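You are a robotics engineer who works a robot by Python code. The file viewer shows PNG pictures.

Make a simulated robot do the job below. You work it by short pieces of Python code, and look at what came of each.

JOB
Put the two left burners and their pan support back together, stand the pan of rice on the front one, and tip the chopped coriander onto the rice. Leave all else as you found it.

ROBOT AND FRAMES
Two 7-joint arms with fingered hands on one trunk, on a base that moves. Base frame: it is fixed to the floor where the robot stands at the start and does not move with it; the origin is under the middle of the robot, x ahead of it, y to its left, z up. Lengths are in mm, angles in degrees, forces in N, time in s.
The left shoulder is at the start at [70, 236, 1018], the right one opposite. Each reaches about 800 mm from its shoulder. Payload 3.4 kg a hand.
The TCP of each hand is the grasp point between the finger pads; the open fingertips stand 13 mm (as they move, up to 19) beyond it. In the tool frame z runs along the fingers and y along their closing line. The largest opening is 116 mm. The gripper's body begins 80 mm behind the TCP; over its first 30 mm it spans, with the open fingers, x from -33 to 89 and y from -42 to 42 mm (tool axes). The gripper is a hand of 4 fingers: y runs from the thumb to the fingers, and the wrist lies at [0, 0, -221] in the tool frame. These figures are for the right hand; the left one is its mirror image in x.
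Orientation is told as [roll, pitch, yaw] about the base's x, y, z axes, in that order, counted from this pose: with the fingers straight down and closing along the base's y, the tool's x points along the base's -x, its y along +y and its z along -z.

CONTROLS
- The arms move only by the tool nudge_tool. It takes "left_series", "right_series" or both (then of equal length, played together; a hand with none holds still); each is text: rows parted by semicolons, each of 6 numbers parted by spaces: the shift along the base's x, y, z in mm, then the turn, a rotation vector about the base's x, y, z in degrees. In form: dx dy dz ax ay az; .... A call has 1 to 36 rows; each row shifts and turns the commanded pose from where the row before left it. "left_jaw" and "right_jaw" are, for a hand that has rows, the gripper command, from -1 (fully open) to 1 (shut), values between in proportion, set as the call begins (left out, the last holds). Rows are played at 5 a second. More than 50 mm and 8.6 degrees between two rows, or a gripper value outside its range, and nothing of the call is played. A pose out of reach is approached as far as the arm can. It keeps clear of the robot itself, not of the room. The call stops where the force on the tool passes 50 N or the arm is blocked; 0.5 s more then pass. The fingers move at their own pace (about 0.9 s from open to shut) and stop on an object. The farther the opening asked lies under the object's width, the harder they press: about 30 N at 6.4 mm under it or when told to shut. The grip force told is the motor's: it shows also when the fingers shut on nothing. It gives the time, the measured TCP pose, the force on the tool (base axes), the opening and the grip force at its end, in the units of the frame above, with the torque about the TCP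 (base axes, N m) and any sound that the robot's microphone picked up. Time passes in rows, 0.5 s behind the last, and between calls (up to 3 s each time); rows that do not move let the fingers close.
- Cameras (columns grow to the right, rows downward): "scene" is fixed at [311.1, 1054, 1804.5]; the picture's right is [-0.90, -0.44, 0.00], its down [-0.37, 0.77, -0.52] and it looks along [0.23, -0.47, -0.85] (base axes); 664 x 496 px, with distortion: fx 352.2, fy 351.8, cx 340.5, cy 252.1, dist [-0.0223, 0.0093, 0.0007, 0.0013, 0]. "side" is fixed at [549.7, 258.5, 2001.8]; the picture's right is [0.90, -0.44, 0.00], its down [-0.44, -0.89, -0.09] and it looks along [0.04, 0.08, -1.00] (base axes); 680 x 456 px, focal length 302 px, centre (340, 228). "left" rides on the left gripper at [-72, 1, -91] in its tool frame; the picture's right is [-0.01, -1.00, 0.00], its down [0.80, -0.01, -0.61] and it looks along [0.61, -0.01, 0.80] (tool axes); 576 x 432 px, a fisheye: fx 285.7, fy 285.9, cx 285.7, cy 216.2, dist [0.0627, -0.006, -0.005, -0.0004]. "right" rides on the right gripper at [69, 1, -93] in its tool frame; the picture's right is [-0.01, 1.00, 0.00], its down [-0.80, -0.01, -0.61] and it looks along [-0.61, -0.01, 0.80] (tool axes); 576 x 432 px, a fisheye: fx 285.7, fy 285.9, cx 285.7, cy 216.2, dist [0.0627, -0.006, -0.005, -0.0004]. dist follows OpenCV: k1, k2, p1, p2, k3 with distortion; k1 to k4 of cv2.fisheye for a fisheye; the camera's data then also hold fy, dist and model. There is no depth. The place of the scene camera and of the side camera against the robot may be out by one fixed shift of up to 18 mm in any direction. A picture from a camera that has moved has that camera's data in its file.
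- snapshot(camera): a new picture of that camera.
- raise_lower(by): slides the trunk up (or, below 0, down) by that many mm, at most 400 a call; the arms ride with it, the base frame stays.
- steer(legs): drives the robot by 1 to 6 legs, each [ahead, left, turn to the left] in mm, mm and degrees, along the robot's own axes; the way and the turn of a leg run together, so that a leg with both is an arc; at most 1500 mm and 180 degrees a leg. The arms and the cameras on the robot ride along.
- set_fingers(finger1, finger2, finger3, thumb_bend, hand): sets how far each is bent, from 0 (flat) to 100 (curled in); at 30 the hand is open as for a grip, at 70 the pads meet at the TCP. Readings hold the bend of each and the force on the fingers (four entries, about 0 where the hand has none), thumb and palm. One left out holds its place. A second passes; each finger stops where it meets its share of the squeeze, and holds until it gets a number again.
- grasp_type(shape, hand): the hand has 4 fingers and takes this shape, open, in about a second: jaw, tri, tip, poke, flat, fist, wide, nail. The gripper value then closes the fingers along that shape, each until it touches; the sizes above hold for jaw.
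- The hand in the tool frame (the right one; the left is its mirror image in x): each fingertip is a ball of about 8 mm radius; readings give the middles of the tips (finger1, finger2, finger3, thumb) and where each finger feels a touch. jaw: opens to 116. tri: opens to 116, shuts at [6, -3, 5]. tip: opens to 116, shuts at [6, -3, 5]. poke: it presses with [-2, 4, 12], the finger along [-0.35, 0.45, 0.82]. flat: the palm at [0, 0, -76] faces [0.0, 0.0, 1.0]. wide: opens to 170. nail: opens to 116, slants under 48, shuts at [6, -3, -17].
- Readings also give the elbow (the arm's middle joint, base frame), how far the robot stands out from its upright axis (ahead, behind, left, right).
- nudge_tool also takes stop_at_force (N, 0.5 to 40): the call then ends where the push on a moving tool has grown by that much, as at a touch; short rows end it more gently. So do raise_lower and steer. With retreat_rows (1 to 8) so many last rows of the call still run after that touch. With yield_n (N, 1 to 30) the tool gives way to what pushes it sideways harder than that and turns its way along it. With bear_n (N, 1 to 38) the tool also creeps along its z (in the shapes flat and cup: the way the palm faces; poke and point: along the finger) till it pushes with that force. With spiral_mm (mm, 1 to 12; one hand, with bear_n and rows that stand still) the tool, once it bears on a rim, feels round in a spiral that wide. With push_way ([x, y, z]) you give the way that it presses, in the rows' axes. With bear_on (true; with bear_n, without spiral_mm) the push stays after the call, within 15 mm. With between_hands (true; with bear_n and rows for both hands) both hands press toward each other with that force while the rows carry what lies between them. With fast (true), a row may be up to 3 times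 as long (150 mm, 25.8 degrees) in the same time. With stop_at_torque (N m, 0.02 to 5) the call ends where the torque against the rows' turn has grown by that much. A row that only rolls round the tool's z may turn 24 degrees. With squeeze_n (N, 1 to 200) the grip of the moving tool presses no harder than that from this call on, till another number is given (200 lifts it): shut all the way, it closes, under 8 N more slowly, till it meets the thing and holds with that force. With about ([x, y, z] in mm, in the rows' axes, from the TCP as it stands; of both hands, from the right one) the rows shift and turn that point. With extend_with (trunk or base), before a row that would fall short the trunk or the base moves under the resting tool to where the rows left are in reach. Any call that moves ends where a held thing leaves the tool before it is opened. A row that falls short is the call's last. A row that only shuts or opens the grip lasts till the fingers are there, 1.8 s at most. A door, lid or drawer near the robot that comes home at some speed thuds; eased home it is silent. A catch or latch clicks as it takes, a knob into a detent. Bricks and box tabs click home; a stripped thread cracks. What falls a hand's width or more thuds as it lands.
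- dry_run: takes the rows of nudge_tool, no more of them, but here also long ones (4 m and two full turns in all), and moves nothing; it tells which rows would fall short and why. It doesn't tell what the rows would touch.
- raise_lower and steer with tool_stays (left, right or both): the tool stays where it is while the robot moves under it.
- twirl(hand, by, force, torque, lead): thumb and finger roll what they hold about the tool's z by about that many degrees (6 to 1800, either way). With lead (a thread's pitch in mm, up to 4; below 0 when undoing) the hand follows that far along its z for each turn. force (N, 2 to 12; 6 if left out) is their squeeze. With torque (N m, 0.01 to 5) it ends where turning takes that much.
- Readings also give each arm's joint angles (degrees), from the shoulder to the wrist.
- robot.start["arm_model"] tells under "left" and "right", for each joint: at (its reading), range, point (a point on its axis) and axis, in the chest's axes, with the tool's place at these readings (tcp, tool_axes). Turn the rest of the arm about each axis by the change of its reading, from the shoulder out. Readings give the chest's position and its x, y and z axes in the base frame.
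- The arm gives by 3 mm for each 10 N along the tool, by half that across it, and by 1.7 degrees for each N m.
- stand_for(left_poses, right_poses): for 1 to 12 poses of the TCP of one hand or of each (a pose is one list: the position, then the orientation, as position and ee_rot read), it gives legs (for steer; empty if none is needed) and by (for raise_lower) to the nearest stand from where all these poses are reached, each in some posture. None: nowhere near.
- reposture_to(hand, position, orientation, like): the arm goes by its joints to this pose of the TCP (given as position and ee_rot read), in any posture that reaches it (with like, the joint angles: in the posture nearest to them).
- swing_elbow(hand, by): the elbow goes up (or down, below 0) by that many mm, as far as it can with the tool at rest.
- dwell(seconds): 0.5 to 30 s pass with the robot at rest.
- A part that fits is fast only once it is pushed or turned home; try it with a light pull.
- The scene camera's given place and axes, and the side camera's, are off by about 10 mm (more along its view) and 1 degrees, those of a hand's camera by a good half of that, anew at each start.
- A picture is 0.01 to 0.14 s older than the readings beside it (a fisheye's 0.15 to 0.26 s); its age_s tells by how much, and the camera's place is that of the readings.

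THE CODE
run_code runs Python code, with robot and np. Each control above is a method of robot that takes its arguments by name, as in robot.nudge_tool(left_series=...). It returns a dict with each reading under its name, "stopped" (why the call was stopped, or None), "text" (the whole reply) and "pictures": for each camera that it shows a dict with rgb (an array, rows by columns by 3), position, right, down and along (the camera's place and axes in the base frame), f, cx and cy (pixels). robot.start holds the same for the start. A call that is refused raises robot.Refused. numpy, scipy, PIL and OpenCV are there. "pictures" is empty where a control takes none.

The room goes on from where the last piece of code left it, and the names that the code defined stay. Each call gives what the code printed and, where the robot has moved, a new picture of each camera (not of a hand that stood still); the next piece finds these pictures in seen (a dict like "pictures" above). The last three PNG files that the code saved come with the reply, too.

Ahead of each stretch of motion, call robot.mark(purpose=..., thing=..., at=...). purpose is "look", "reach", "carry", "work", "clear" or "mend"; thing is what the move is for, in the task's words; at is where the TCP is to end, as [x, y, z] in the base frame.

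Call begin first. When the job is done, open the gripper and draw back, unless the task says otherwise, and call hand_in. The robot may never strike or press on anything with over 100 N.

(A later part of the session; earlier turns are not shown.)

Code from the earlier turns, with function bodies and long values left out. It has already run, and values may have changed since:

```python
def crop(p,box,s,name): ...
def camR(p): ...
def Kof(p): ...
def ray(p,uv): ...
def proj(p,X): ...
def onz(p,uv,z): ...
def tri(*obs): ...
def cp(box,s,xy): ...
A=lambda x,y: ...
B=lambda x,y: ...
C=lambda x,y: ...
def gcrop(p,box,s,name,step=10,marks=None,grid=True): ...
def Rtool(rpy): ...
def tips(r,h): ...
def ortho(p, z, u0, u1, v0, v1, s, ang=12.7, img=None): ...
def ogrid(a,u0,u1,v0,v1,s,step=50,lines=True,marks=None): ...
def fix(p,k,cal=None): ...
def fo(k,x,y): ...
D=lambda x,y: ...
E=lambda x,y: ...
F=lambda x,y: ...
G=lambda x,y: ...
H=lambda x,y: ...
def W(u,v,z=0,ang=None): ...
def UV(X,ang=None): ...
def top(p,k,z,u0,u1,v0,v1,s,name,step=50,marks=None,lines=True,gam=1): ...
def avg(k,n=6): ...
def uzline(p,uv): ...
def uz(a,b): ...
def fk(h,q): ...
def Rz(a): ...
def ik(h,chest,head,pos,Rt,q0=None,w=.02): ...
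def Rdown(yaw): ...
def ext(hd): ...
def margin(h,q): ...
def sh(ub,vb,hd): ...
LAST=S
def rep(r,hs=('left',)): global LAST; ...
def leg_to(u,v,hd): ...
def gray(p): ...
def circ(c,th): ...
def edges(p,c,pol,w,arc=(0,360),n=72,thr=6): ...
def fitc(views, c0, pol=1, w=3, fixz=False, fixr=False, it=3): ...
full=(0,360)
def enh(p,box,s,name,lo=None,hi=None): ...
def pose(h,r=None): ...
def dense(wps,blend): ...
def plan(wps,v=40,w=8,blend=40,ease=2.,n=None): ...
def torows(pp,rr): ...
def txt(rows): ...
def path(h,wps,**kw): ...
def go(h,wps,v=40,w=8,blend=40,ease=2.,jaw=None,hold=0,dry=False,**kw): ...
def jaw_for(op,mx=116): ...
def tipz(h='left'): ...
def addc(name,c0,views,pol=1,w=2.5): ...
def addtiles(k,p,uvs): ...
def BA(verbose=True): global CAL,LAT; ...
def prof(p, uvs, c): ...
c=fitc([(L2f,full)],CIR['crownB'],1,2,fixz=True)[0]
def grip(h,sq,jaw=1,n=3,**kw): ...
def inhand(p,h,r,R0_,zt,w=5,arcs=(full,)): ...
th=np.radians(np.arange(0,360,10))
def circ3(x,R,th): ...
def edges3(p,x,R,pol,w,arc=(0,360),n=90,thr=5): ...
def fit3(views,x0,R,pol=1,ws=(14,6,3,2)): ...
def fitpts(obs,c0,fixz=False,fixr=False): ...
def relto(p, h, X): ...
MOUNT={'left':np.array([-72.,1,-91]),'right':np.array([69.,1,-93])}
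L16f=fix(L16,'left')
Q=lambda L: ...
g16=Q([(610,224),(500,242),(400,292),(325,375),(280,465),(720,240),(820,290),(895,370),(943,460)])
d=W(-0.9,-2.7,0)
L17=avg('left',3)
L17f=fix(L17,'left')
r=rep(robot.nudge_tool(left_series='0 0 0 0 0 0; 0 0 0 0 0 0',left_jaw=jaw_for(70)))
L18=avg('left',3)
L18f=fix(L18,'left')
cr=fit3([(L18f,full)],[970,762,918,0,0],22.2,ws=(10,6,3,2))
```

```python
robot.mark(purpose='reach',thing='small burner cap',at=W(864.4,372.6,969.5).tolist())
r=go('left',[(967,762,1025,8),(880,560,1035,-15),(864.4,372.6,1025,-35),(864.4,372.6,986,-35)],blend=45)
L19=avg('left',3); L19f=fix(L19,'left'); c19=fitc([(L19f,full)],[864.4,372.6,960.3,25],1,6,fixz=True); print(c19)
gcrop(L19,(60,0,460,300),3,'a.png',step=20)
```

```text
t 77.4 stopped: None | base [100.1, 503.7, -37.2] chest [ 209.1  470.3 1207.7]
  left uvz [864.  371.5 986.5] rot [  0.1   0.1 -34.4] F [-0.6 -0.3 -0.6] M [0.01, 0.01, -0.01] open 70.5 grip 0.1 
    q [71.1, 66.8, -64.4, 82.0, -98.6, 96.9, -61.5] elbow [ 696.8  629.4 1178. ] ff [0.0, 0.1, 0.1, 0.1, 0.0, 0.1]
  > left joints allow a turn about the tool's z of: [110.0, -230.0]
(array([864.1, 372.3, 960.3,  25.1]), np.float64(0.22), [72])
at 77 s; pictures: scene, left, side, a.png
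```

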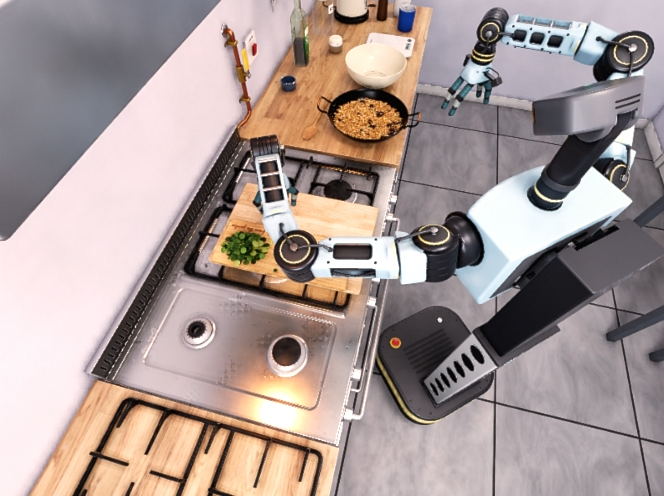

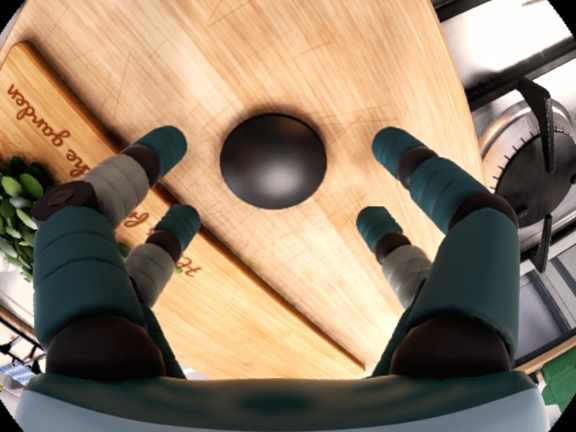

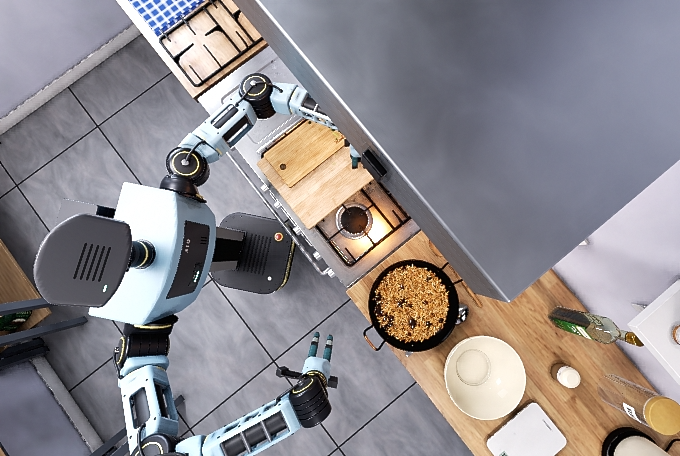

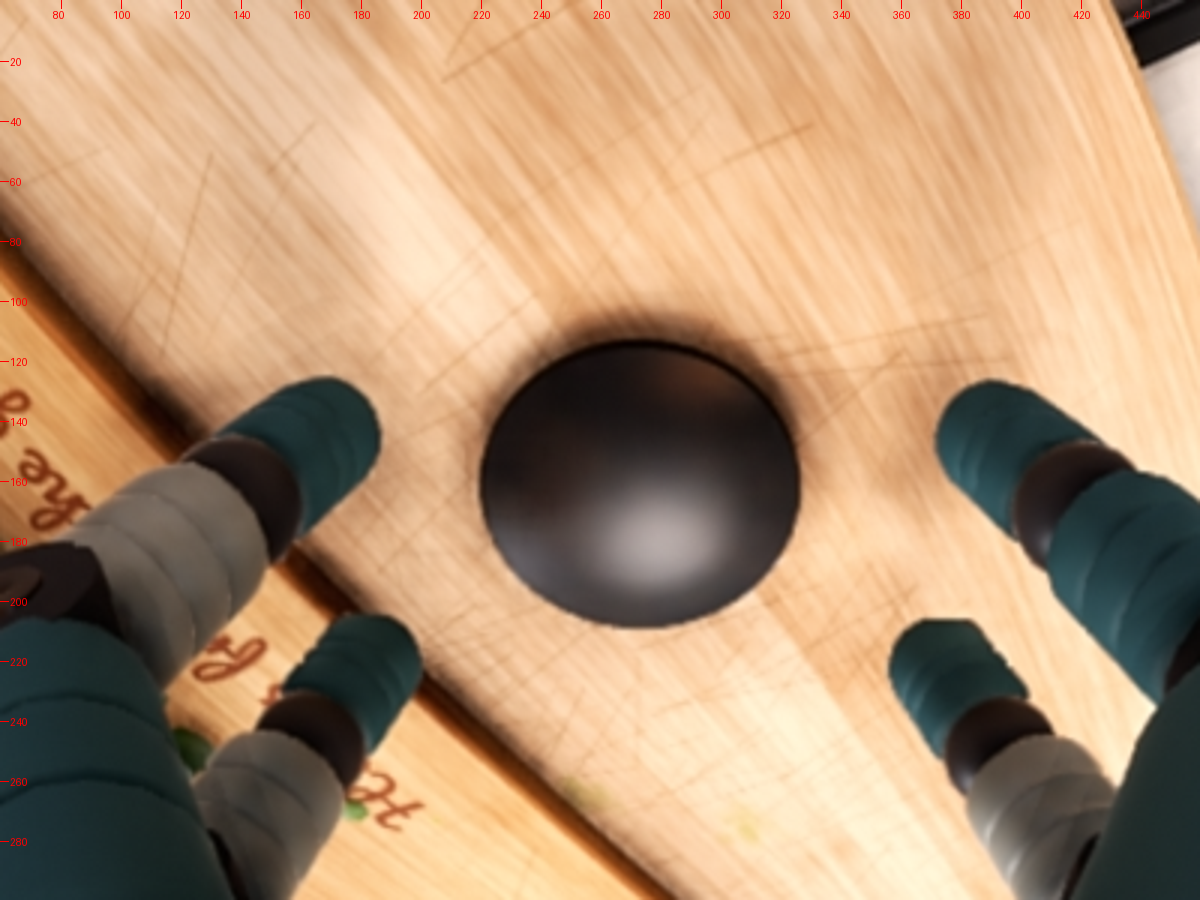

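```python
d=relto(L19,'left',W(c19[0][0],c19[0][1],960)); print(UV(d))
r=rep(robot.nudge_tool(left_series=txt([[d[0]/2,d[1]/2,-3,0,0,0]]*2+[[0,0,-4,0,0,0]]*2+[[0,0,-2,0,0,0]]*4),left_jaw=jaw_for(47),stop_at_force=3)); print(tipz(),r.get('left_touch'))
r=rep(robot.nudge_tool(left_series=txt([[0]*6]*3),left_jaw=1,squeeze_n=7,bear_n=6)); print(tipz(),r['left_fingertips'],r.get('left_touch'))
```

```text
[  1.3   1.1 -25.7]
t 79.5 stopped: stopped in row 8 (left hand): the force on the tool changed by as much as was asked; the commanded pose now lies on the row's line, as far along as the tool got | base [100.1, 503.7, -37.1] chest [ 209.1  470.5 1207.6]
  left uvz [866.5 373.5 970.9] rot [  0.    0.2 -34.4] F [ 0.3 -0.4  0.6] M [0.02, 0.05, -0.01] open 47.5 grip 0.0 
    q [69.2, 67.1, -64.9, 81.7, -98.8, 94.6, -62.0] elbow [ 696.8  631.6 1173.1] ff [0.1, 0.0, 0.3, 0.0, 0.1, 0.0]
  > left joints allow a turn about the tool's z of: [110.0, -230.0]
  > stopped in row 8 (left hand): the force on the tool changed by as much as was asked; the commanded pose now lies on the row's line, as far along as the tool got
[[900.5 389.7 967.2]
 [868.4 409.7 967. ]
 [832.8 357.9 966.8]
 [864.4 336.5 966.6]] None
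t 81.5 stopped: None | base [100.1, 503.7, -37.2] chest [ 207.7  470.4 1208.5]
  left uvz [866.3 373.3 970.7] rot [  0.1   0.1 -34.7] F [ 1.2 -0.6  5.8] M [-0.02, 0.06, 0.05] open 36.0 grip 7.0 
    q [69.2, 67.0, -64.9, 81.4, -98.8, 94.5, -62.5] elbow [ 696.9  628.4 1170.6] ff [6.3, 6.6, 8.7, 0.1, 6.3, 0.1]
  > left joints allow a turn about the tool's z of: [110.0, -230.0]
[[895.6 381.9 966.6]
 [865.3 404.1 967.3]
 [835.9 364.  966.3]
 [868.4 343.  966.7]] [[-19.2, 23.8, 4.1], [18.3, 24.8, 3.5], [19.7, -24.9, 4.4], [-19.0, -23.7, 3.9]] [[-15.7, 20.4, 6.1], [15.6, 19.9, 5.5], [15.9, -23.0, 7.0], [-14.7, -20.4, 4.1]]
at 81 s; pictures: scene, left, side
```

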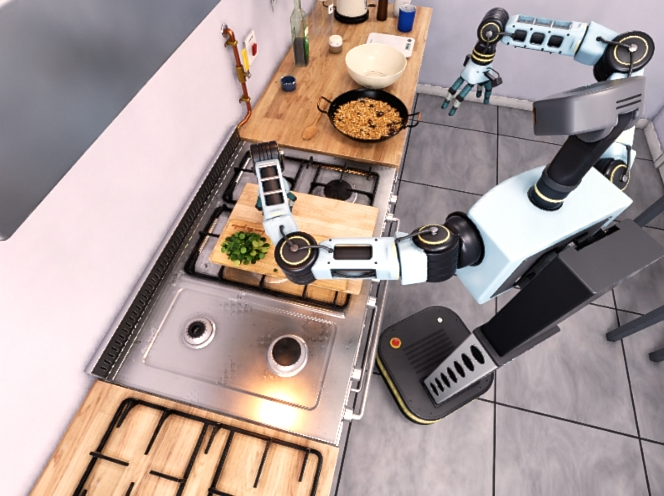

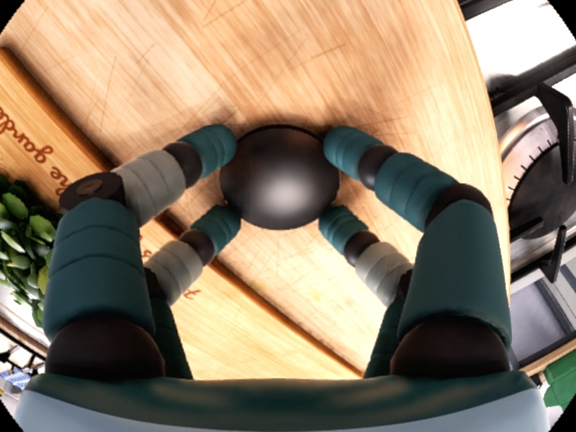

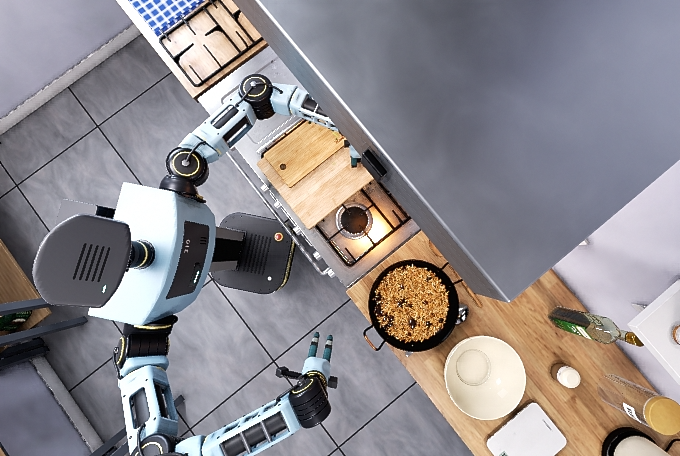

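```python
robot.mark(purpose='carry',thing='small burner cap',at=W(968.5,763,928).tolist())
r=rep(robot.nudge_tool(left_series='0 0 7 0 0 0; 0 0 12 0 0 0')); 
dz=[t[2]-c[2] for t,c in zip(r['left_touch'],r['left_fingertips']) if t] if r.get('left_touch') else [9]; print(r['left_fingertips'],r.get('left_touch'),dz)
if r['stopped'] is None and np.mean(dz)<1.3:
    r=go('left',[(835,440,1008,-27),(825,570,1003,-12),(968.5,763,975,10),(968.5,763,928,10)],blend=40,v=47,ease=2)
    print(r['left_fingertips'],r.get('left_touch'))
    L20=seen['left'] if 0 else avg('left',1); gcrop(L20,(130,10,430,290),4,'a.png',step=20)
```

```text
t 82.4 stopped: None | base [100.1, 503.7, -37.1] chest [ 209.5  470.8 1208.4]
  left uvz [864.3 374.3 987.5] rot [  0.2   0.1 -34.8] F [-0.1 -0.4  0. ] M [-0.02, 0.0, 0.01] open 36.0 grip 6.7 
    q [70.9, 67.0, -64.1, 81.8, -98.6, 97.0, -62.4] elbow [ 698.9  629.4 1177.8] ff [5.2, 5.7, 6.0, 0.0, 5.5, 0.1]
  > left joints allow a turn about the tool's z of: [110.0, -230.0]
[[-19.2, 23.8, 4.1], [18.3, 24.8, 3.5], [19.7, -24.9, 4.4], [-18.3, -23.6, 4.0]] [[-15.2, 18.8, 5.4], [14.5, 19.4, 5.6], [15.0, -20.9, 4.7], [-14.4, -20.0, 4.8]] [1.3000000000000007, 2.0999999999999996, 0.2999999999999998, 0.7999999999999998]
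t 84.5 stopped: stopped in row 9 (left hand): the held thing left the tool; the commanded pose is now the measured one | base [100.1, 503.7, -37.1] chest [ 208.3  471.  1206.1]
  left uvz [868.6 621.  994.8] rot [-0.3 -0.1 -5.9] F [-1.5 -1.8  0. ] M [0.13, -0.08, -0.03] open 14.9 grip 0.0 
    q [61.1, 108.1, -67.9, 93.5, -81.3, 83.7, -59.5] elbow [ 602.3  780.3 1246. ] ff [0.0, 0.0, 0.1, 0.0, 0.0, 0.0]
  > left joints allow a turn about the tool's z of: [110.0, -230.0]
  > stopped in row 9 (left hand): the held thing left the tool; the commanded pose is now the measured one
[[-18.8, 14.0, 4.2], [18.4, 13.7, 5.1], [18.7, -13.9, 4.6], [-18.4, -16.7, 5.8]] None
at 85 s; pictures: scene, left, side, a.png
```

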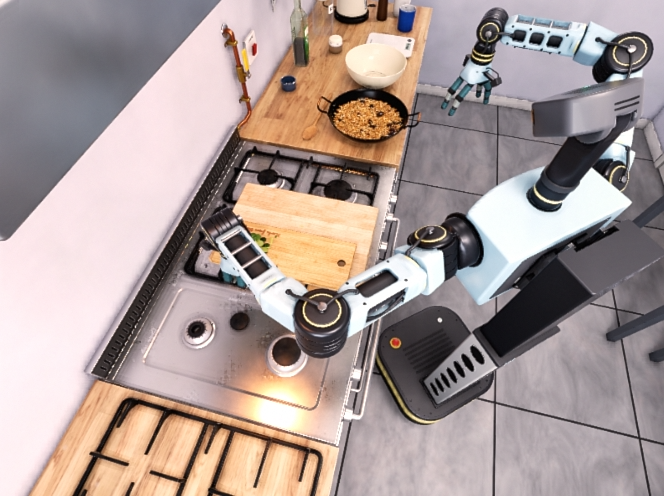

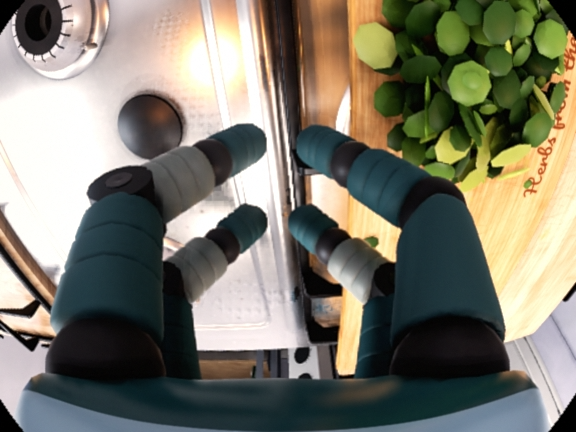

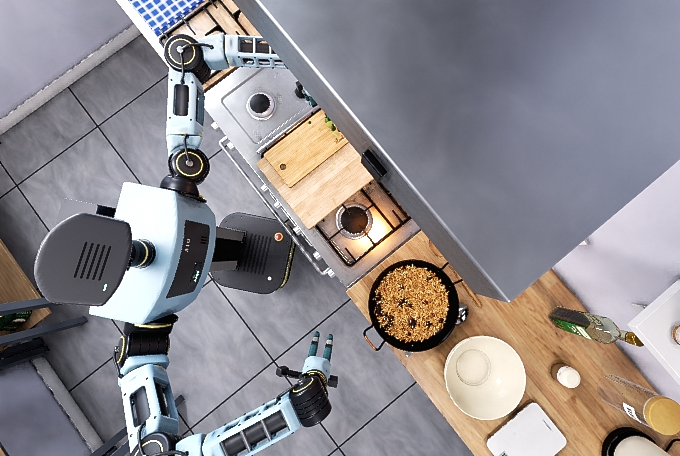

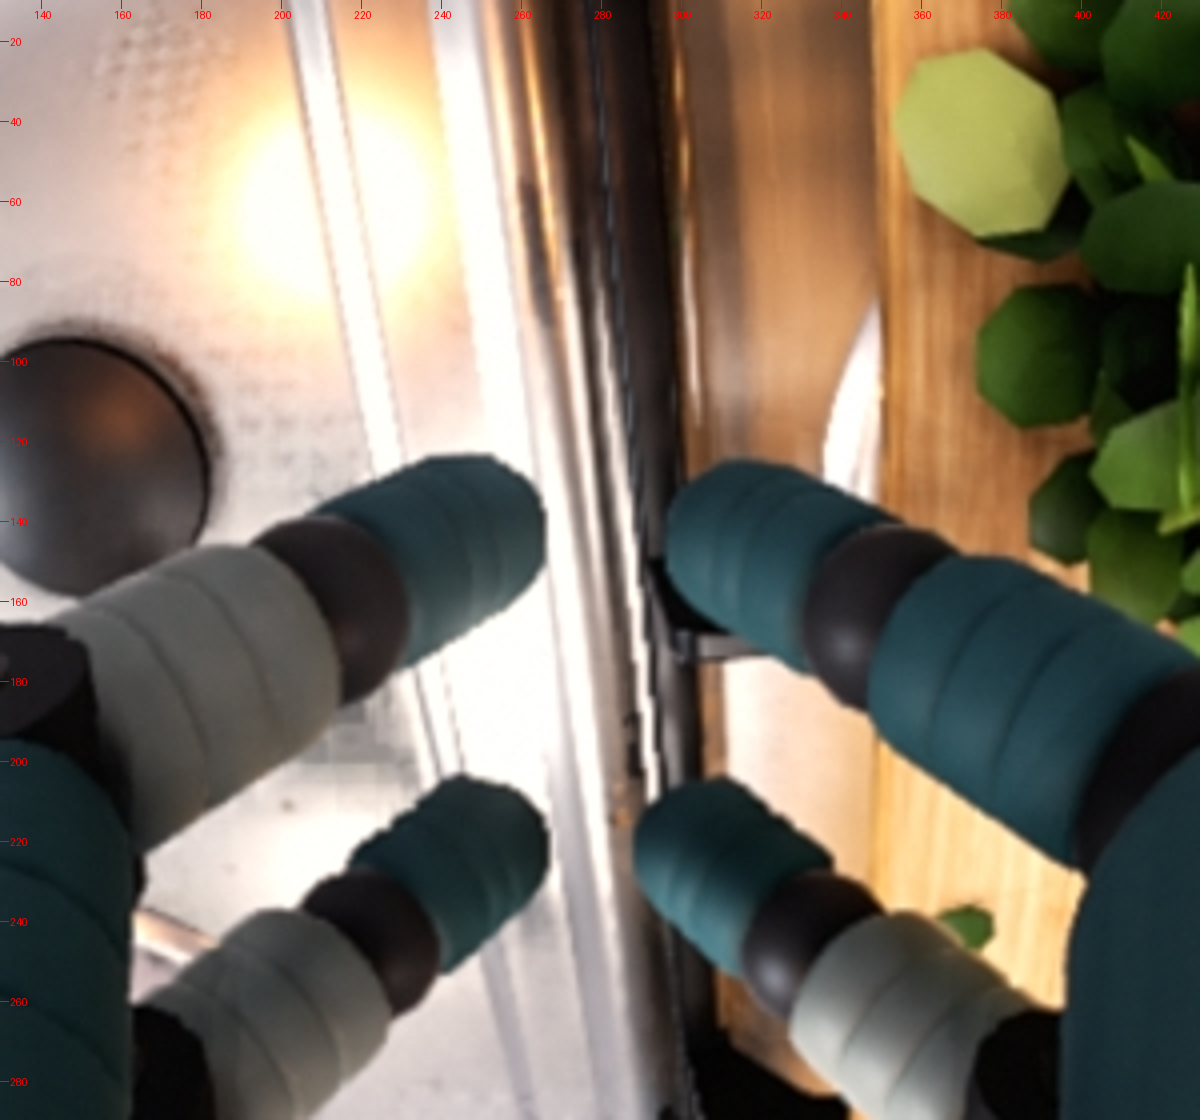

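```python
L20=avg('left',3); L20f=fix(L20,'left'); sc5=avg('scene')
X=UV(onz(fix(sc5,'scene'),(239.5,321.5),900.5)); print(X)
c20=fitc([(L20f,(-130,140)),(fix(sc5,'scene'),full)],[X[0],X[1],900.5,25.1],1,5); print(c20)
print('rear crown',fitc([(L20f,(100,330))],[968.6,762.6,916.6,22.2],1,5,fixz=True))
c=c20[0]
robot.mark(purpose='mend',thing='small burner cap',at=W(c[0],c[1],909).tolist())
r=go('left',[(c[0],c[1],985,10),(c[0],c[1],928,10)],blend=35,v=35,jaw=jaw_for(50))
L21=avg('left',3); L21f=fix(L21,'left'); c21=fitc([(L21f,full)],[c[0],c[1],900.5,25.1],1,6,fixr=True); print(c21)
gcrop(L21,(60,0,460,300),3,'a.png',step=20)
```

```text
[868.9 709.7 900.5]
(array([872.9, 708.2, 898.8,  25.6]), np.float64(0.23), [72, 71])
Traceback (most recent call last):
  File "code52", line 5, in <module>
    print('rear crown',fitc([(L20f,(100,330))],[968.6,762.6,916.6,22.2],1,5,fixz=True))
                       ~~~~^^^^^^^^^^^^^^^^^^^^^^^^^^^^^^^^^^^^^^^^^^^^^^^^^^^^^^^^^^^
  File "code15", line 22, in fitc
    Ds=[ray(p,e) for (p,_),e in zip(views,Es)]
        ~~~^^^^^
  File "code2", line 13, in ray
    n=n.reshape(-1,2); d=np.c_[n,np.ones(len(n))]@camR(p)
      ^^^^^^^^^
AttributeError: 'NoneType' object has no attribute 'reshape'
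at 85 s; pictures: none, as the robot has not moved
```

```python
gcrop(L20,(0,0,220,180),5,'a.png',step=20,marks=np.r_[proj(L20f,circ([968.6,762.6,916.6,22.2],th)),proj(L20f,circ(c20[0],th))])
s5=fix(sc5,'scene')
gcrop(sc5,(170,300,270,360),11,'b.png',marks=np.r_[proj(s5,circ([968.6,762.6,916.6,22.2],th[::3])),proj(s5,circ(c20[0],th[::3]))])
print(UV(L20['position']-pose('left')[1]@MOUNT['left']),UV(LAST['left_position']))
print(fitc([(s5,full)],[968.6,762.6,916.6,22.2],1,3,fixz=True),fitc([(s5,full)],[869,709,900.5,25.1],1,3,fixz=True))
```

```text
[867.3 616.8 992.9] [868.6 621.  994.8]
(array([966.6, 761.2, 916.6,  23.3]), np.float64(0.1), [72]) (array([870.4, 707.9, 900.5,  26.4]), np.float64(0.18), [72])
at 85 s; pictures: a.png, b.png
```

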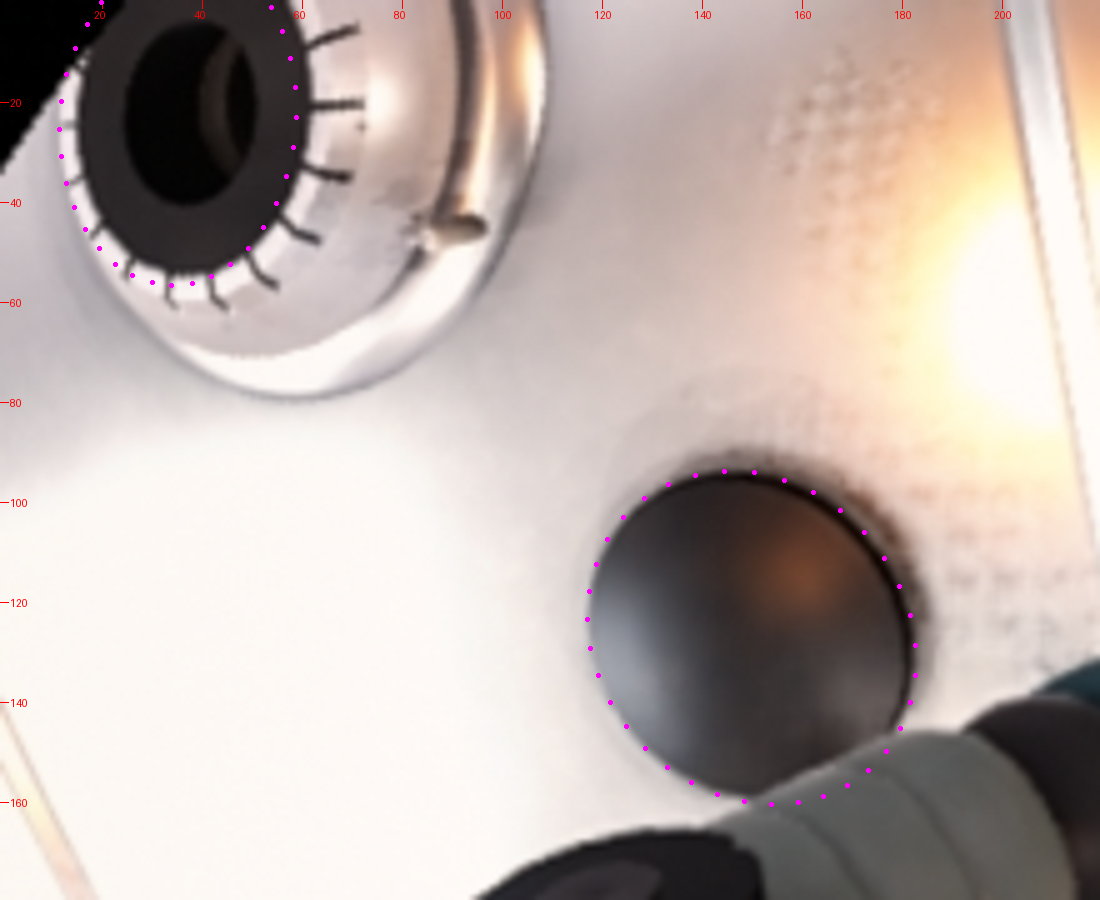

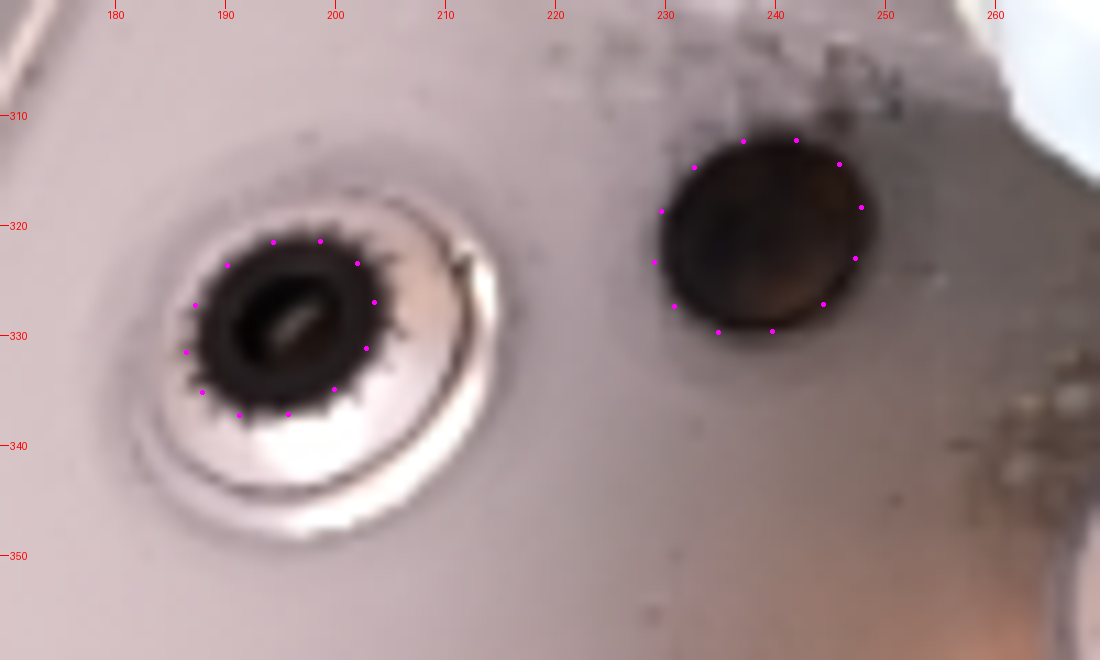

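```python
def refresh():
    global LAST
    r=robot.snapshot(camera='side')
    if 'left_position' in r: LAST=r
    return r
r=refresh(); print(list(r.keys())[:8],UV(LAST['left_position']))
c=[872,709]
robot.mark(purpose='mend',thing='small burner cap',at=W(c[0],c[1],909).tolist())
r=go('left',[(c[0],c[1],985,10),(c[0],c[1],928,10)],blend=35,v=35,jaw=jaw_for(50))
L21=avg('left',3); L21f=fix(L21,'left'); c21=fitc([(L21f,full)],[c[0],c[1],900.5,25.1],1,6,fixr=True); print(c21)
gcrop(L21,(60,0,460,300),3,'a.png',step=20)
```

```text
['stopped', 'text', 'taken', 'pictures'] [868.6 621.  994.8]
t 86.9 stopped: None | base [100.1, 503.7, -37.1] chest [ 208.2  471.1 1207.7]
  left uvz [869.9 704.7 927.3] rot [-0.3  0.1  9.7] F [0.2 0.8 0. ] M [0.01, -0.0, 0.02] open 49.9 grip 0.0 
    q [60.8, 112.1, -83.7, 86.4, -77.0, 69.9, -57.9] elbow [ 592.9  791.7 1248. ] ff [0.1, 0.0, 0.1, 0.0, 0.0, 0.1]
  > left joints allow a turn about the tool's z of: [110.0, -230.0]
(array([873.4, 707.6, 900.1,  25.1]), np.float64(0.15), [70])
at 87 s; pictures: scene, left, side, a.png
```

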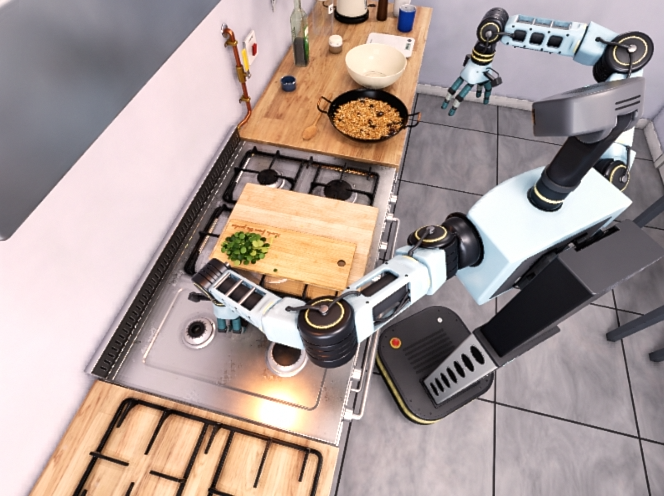

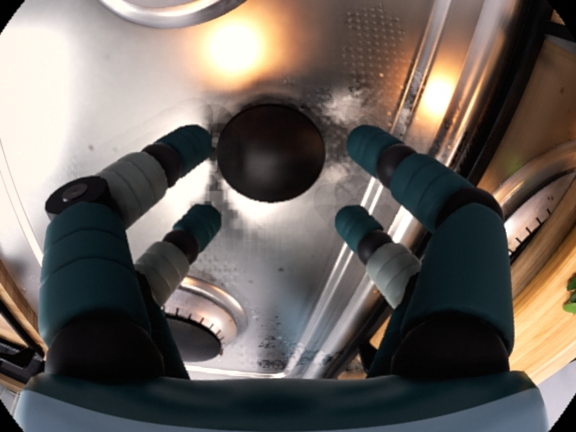

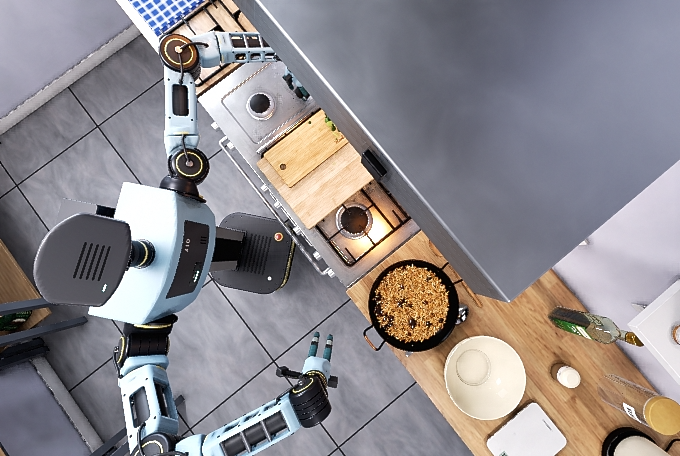

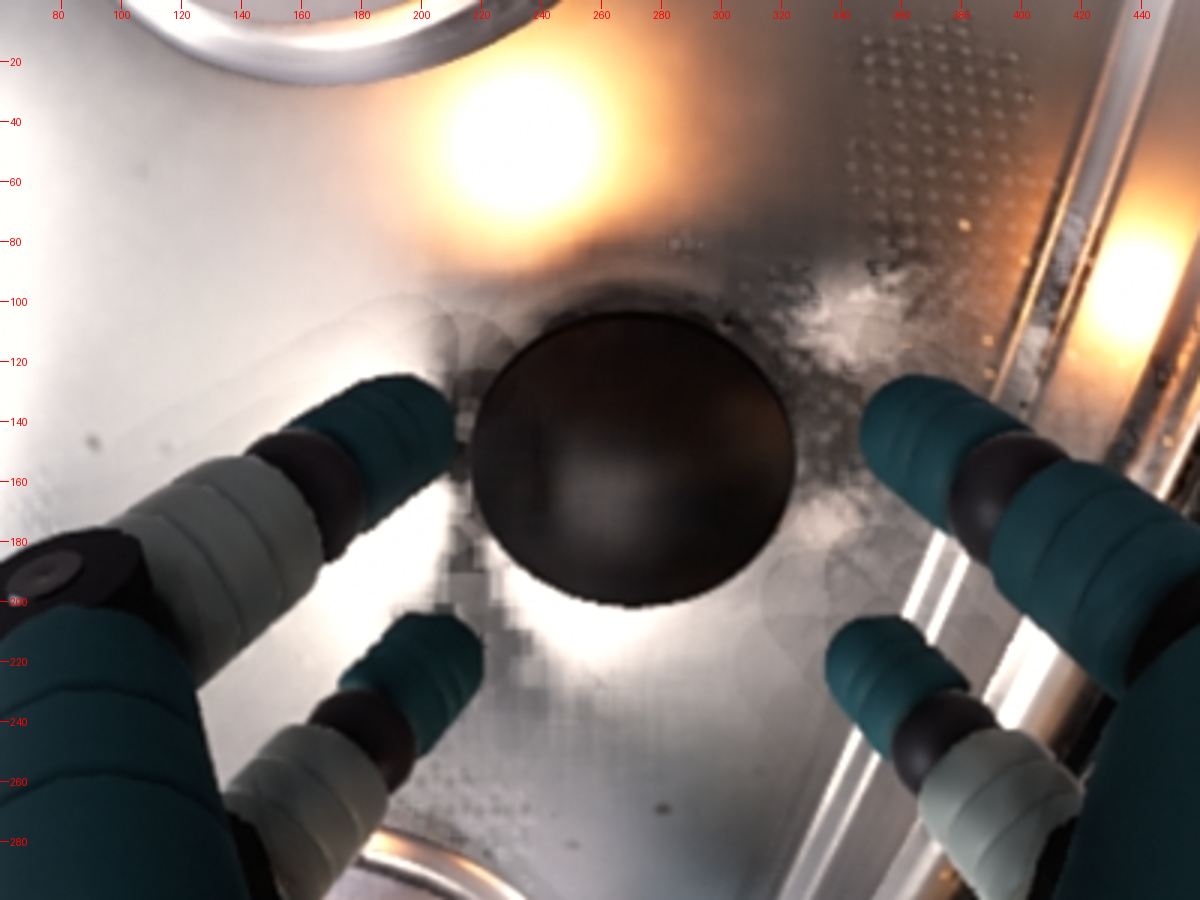

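```python
d=relto(L21,'left',W(*c21[0][:3])); print(UV(d))
r=rep(robot.nudge_tool(left_series=txt([[d[0]/2,d[1]/2,-3.5,0,0,0]]*2+[[0,0,-4,0,0,0]]*2+[[0,0,-2,0,0,0]]*4),stop_at_force=3)); print(tipz(),r.get('left_touch'))
r=rep(robot.nudge_tool(left_series=txt([[0]*6]*3),left_jaw=1,squeeze_n=3,bear_n=4)); print(tipz(),r['left_fingertips'],r.get('left_touch'))
if 33<r['left_opening']<40:
    robot.mark(purpose='carry',thing='small burner cap',at=W(968.5,763,928).tolist())
    p=UV(r['left_position'])
    r=go('left',[(p[0],p[1],941),(968.5,763,941),(968.5,763,929)],blend=16,v=28,ease=1.5)
    print(r['left_fingertips'],r.get('left_touch'))
    L22=avg('left',1); gcrop(L22,(130,10,430,290),4,'a.png',step=20)
```

```text
[  3.6   3.2 -25.4]
t 89.0 stopped: stopped in row 8 (left hand): the force on the tool changed by as much as was asked; the commanded pose now lies on the row's line, as far along as the tool got | base [100.1, 503.7, -37.1] chest [ 208.1  471.1 1207.7]
  left uvz [872.  705.7 910.4] rot [-0.3  0.2  9.8] F [-0.3  0.1  1.3] M [0.03, -0.05, -0.02] open 50.0 grip 0.2 
    q [60.0, 110.3, -85.6, 84.2, -76.4, 67.5, -58.9] elbow [ 599.7  784.9 1241.8] ff [0.0, 0.7, 0.1, 0.1, 0.1, 0.0]
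  > left joints allow a turn about the tool's z of: [110.0, -230.0]
  > stopped in row 8 (left hand): the force on the tool changed by as much as was asked; the commanded pose now lies on the row's line, as far along as the tool got
[[885.  741.9 904.8]
 [847.1 735.4 904.6]
 [859.6 670.  905.7]
 [894.8 675.8 906. ]] [None, [17.5, 36.0, 13.7], None, None]
t 91.3 stopped: None | base [100.1, 503.7, -37.2] chest [ 208.7  472.  1206.6]
  left uvz [872.2 706.1 910.3] rot [-0.3  0.1  9.8] F [1.  2.4 4.8] M [0.08, 0.01, -0.05] open 33.6 grip 3.1 
    q [60.0, 110.2, -85.6, 84.0, -76.3, 67.4, -59.1] elbow [ 599.7  784.9 1241.8] ff [2.9, 7.1, 2.9, 0.1, 3.0, 0.1]
  > left joints allow a turn about the tool's z of: [110.0, -230.0]
[[887.2 734.4 906.4]
 [848.8 730.2 904.9]
 [857.7 679.1 905.8]
 [893.5 686.5 905.4]] [[-19.6, 25.4, 3.7], [18.9, 27.8, 5.3], [18.8, -24.1, 4.7], [-17.7, -22.9, 5.0]] [[-15.0, 20.9, 4.6], [17.1, 25.7, 9.7], [15.1, -19.8, 6.0], [-16.1, -18.8, 6.1]]
t 93.4 stopped: None | base [100.0, 503.7, -37.2] chest [ 207.8  472.  1207.1]
  left uvz [969.8 763.7 929.6] rot [-0.5  0.2  9.5] F [-0.3 -1.6  4.7] M [0.08, 0.01, 0.02] open 34.0 grip 2.5 
    q [61.8, 83.8, -72.8, 28.0, -81.1, 82.4, -87.4] elbow [ 670.7  701.9 1187.5] ff [2.9, 3.7, 3.8, 0.0, 3.4, 0.0]
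  > left joints allow a turn about the tool's z of: [80.0, -260.0]
[[-19.6, 25.4, 3.7], [18.9, 27.8, 5.3], [18.8, -24.1, 4.7], [-18.1, -24.0, 5.1]] [[-14.7, 20.1, 4.6], [15.3, 20.8, 5.2], [14.3, -19.3, 5.1], [-14.8, -19.0, 4.8]]
at 93 s; pictures: scene, left, side, a.png
```

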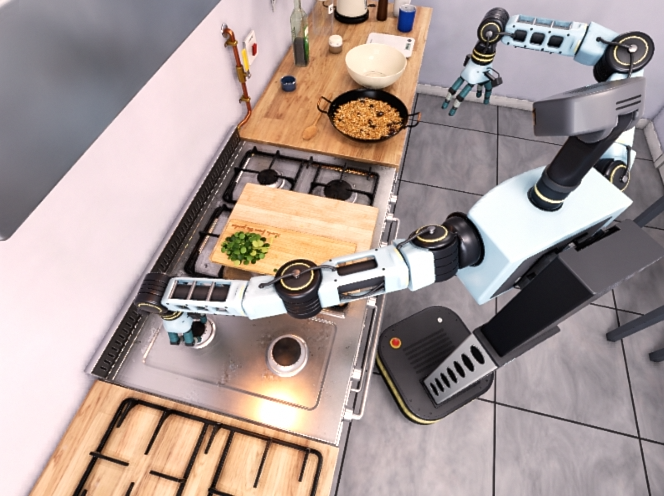

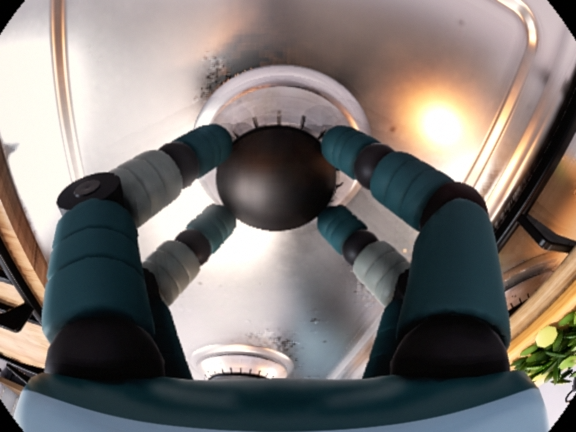

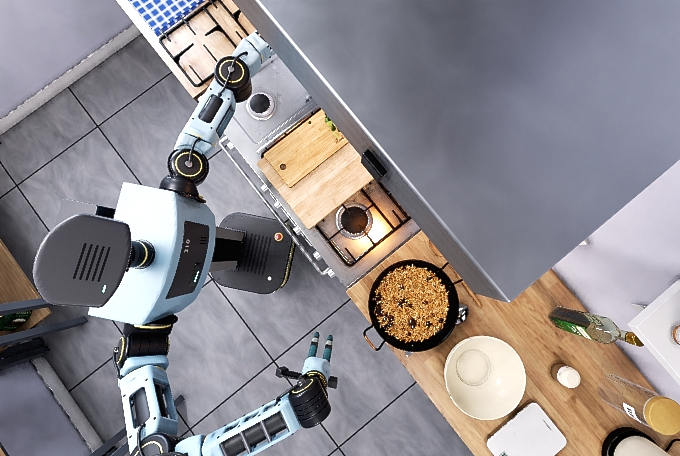

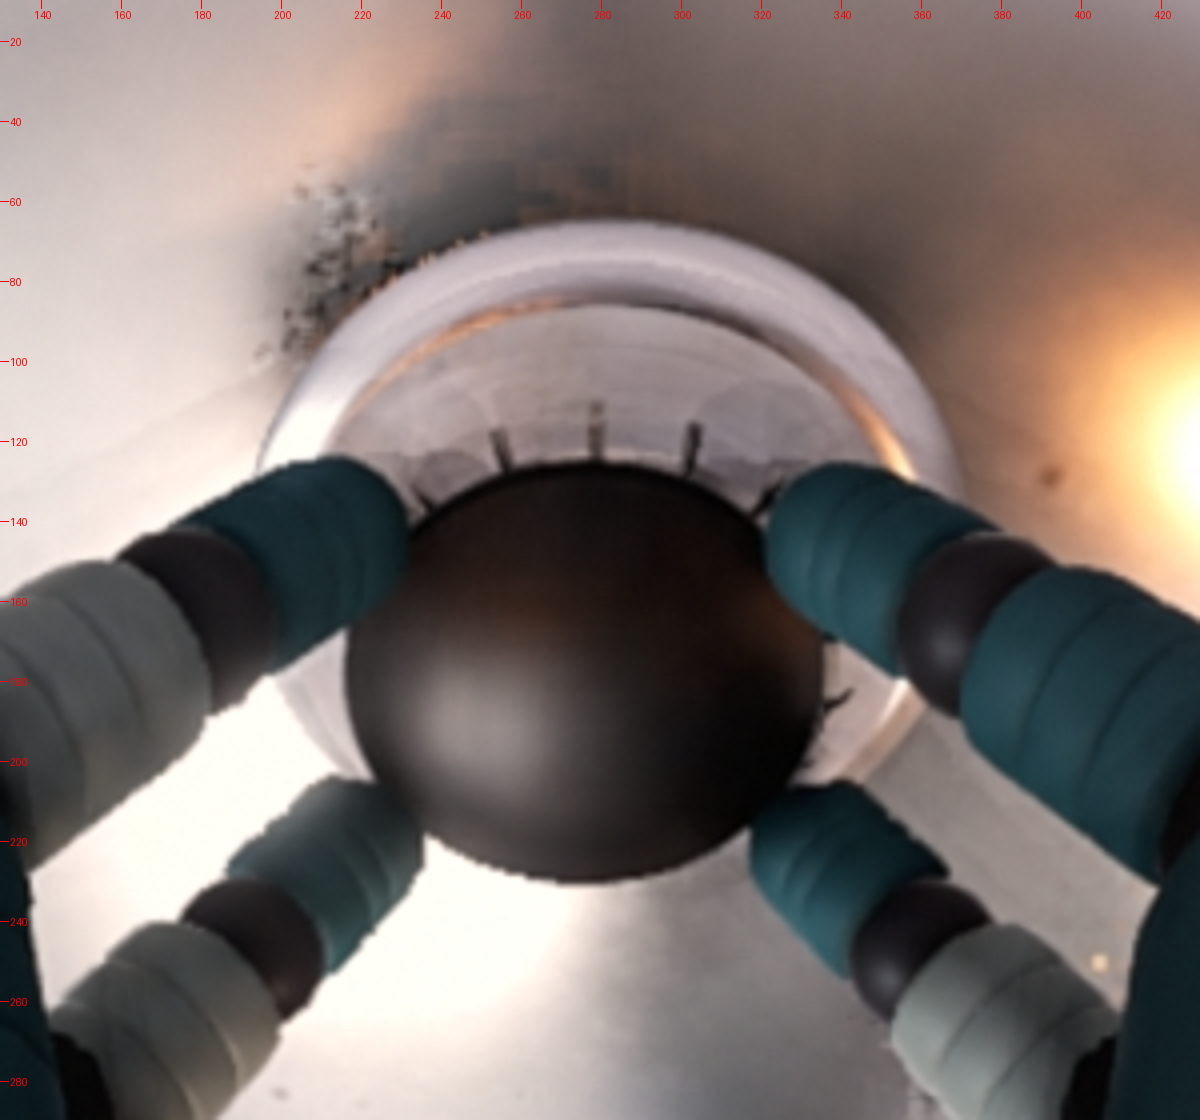

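```python
L22=avg('left',3); L22f=fix(L22,'left')
Q=lambda L:[cp((130,10),4,x) for x in L]
print('flange',fitpts([(L22f,Q([(610,219),(500,235),(400,280),(315,360),(257,462),(720,233),(820,282),(905,370),(962,490),(300,725),(905,732)]))],[969,763,896.2,44.1],fixz=True))
print('flange18',fitpts([(L18f,Q([(595,254),(480,270),(380,313),(290,385),(225,480),(192,620),(205,710),(720,272),(830,325),(920,405),(970,490),(998,620),(985,715)]))],[969,763,896.2,44.1],fixz=True)[0])
print('skirt',fitpts([(L22f,Q([(610,305),(500,322),(410,368),(340,440),(720,322),(810,368),(880,440)]))],[969,763,903,35],fixz=True)[0])
print('skirt18',fitpts([(L18f,Q([(592,364),(480,380),(380,425),(300,500),(245,610),(720,385),(820,440),(890,520)]))],[969,763,903,35],fixz=True)[0])
print('cap',fitc([(L22f,(-25,40)),(L22f,(85,115)),(L22f,(155,225)),(L22f,(265,290))],[969.8,764.5,921,25.1],1,4,fixr=True))
```

```text
flange (array([970.7, 762.9, 896.2,  43.8]), array([ 0.1, -0. , -0. , -0.3,  0.1,  0.4,  0.1, -0.4,  0. ,  0.1,  0.1,  0. , -0. ]))
flange18 [968.6 762.2 896.2  44.8]
skirt [970.2 762.6 903.   36.8]
skirt18 [968.1 762.8 903.   36.8]
cap (array([970.8, 765.2, 920.1,  25.1]), np.float64(0.21), [72, 72, 72, 29])
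at 93 s; pictures: none, as the robot has not moved
```

```python
d=W(-0.1,-2.7,0)
r=rep(robot.nudge_tool(left_series=txt([[d[0]/2,d[1]/2,0,0,0,0]]*2+[[0,0,-1,0,0,0]]))); print(r.get('left_touch'))
robot.mark(purpose='clear',thing='small burner cap',at=W(969.5,761,929).tolist())
r=rep(robot.nudge_tool(left_series='0 0 0 0 0 0',left_jaw=jaw_for(52)))
L23=avg('left',3); L23f=fix(L23,'left')
print('cap',fit3([(L23f,full)],[970,762.5,918,0,0],25.1,ws=(8,4,2)))
gcrop(L23,(130,10,430,290),4,'a.png',step=20)
```

```text
t 94.6 stopped: None | base [100.1, 503.7, -37.1] chest [ 207.5  472.2 1206.5]
  left uvz [969.  761.9 927.6] rot [-0.5  0.1  9.5] F [-1.7  0.9  1.8] M [-0.1, -0.05, -0.04] open 33.6 grip 3.5 
    q [61.3, 84.2, -73.0, 29.3, -80.7, 81.9, -86.6] elbow [ 670.2  705.8 1188.5] ff [3.6, 3.6, 3.3, 0.1, 2.9, 0.0]
  > left joints allow a turn about the tool's z of: [80.0, -250.0]
[[-15.1, 20.2, 4.1], [14.3, 22.7, 4.6], [15.0, -20.4, 3.8], [-14.4, -17.9, 4.5]]
t 95.6 stopped: None | base [100.1, 503.7, -37.2] chest [ 208.   472.1 1206.5]
  left uvz [970.9 762.5 926.3] rot [-0.4  0.1  9.5] F [-0.2  0.2 -0.6] M [-0.05, -0.03, 0.02] open 51.8 grip 0.1 
    q [61.3, 84.1, -73.0, 29.2, -80.8, 81.9, -86.5] elbow [ 670.7  707.2 1186.7] ff [0.1, 0.0, 0.0, 0.0, 0.0, 0.0]
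  > left joints allow a turn about the tool's z of: [80.0, -250.0]
cap (array([969. , 761.3, 919.6,  -0. ,   2. ]), np.float64(0.11), [88])
at 96 s; pictures: scene, left, side, a.png
```

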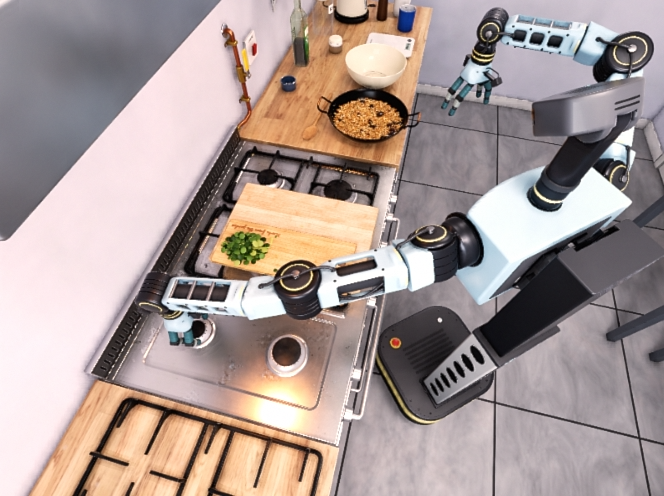

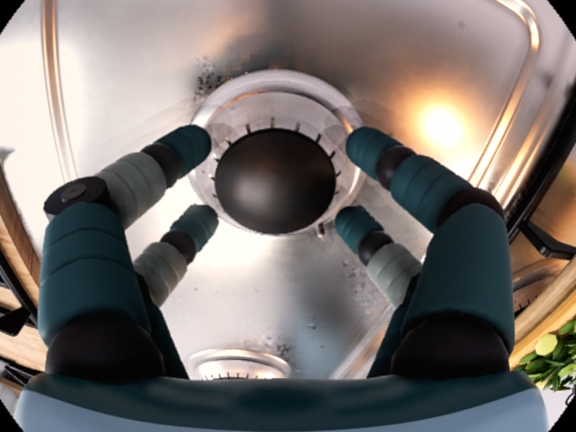

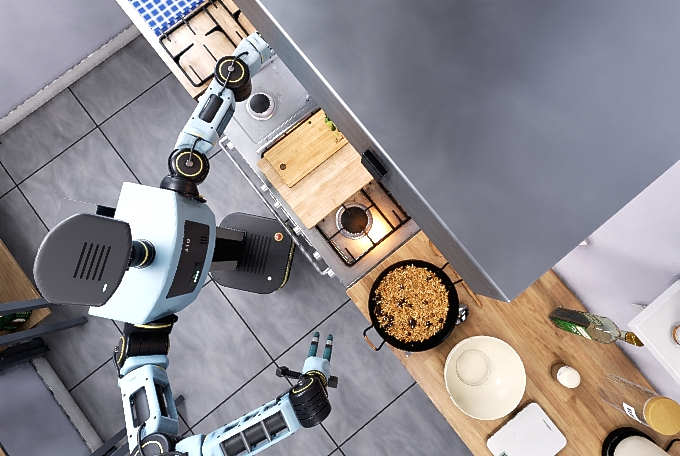

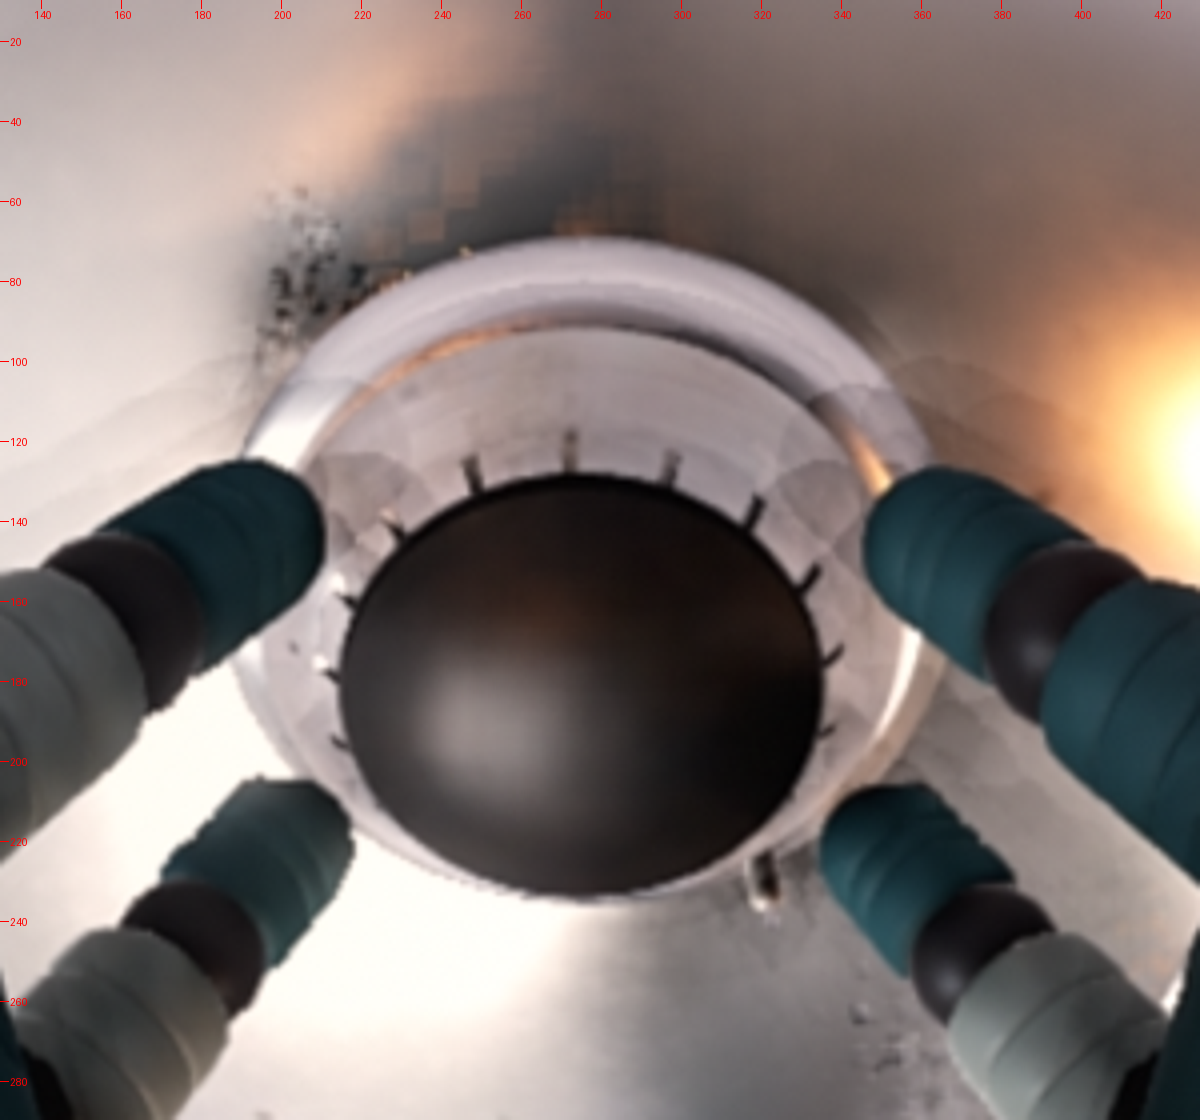

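```python
gcrop(L23,(195,100,355,250),8,'a.png',step=10)
gcrop(L22,(195,100,355,250),8,'b.png',step=10)
gcrop(L18,(195,115,355,265),8,'c.png',step=10)
```

```text
at 96 s; pictures: a.png, b.png, c.png
```

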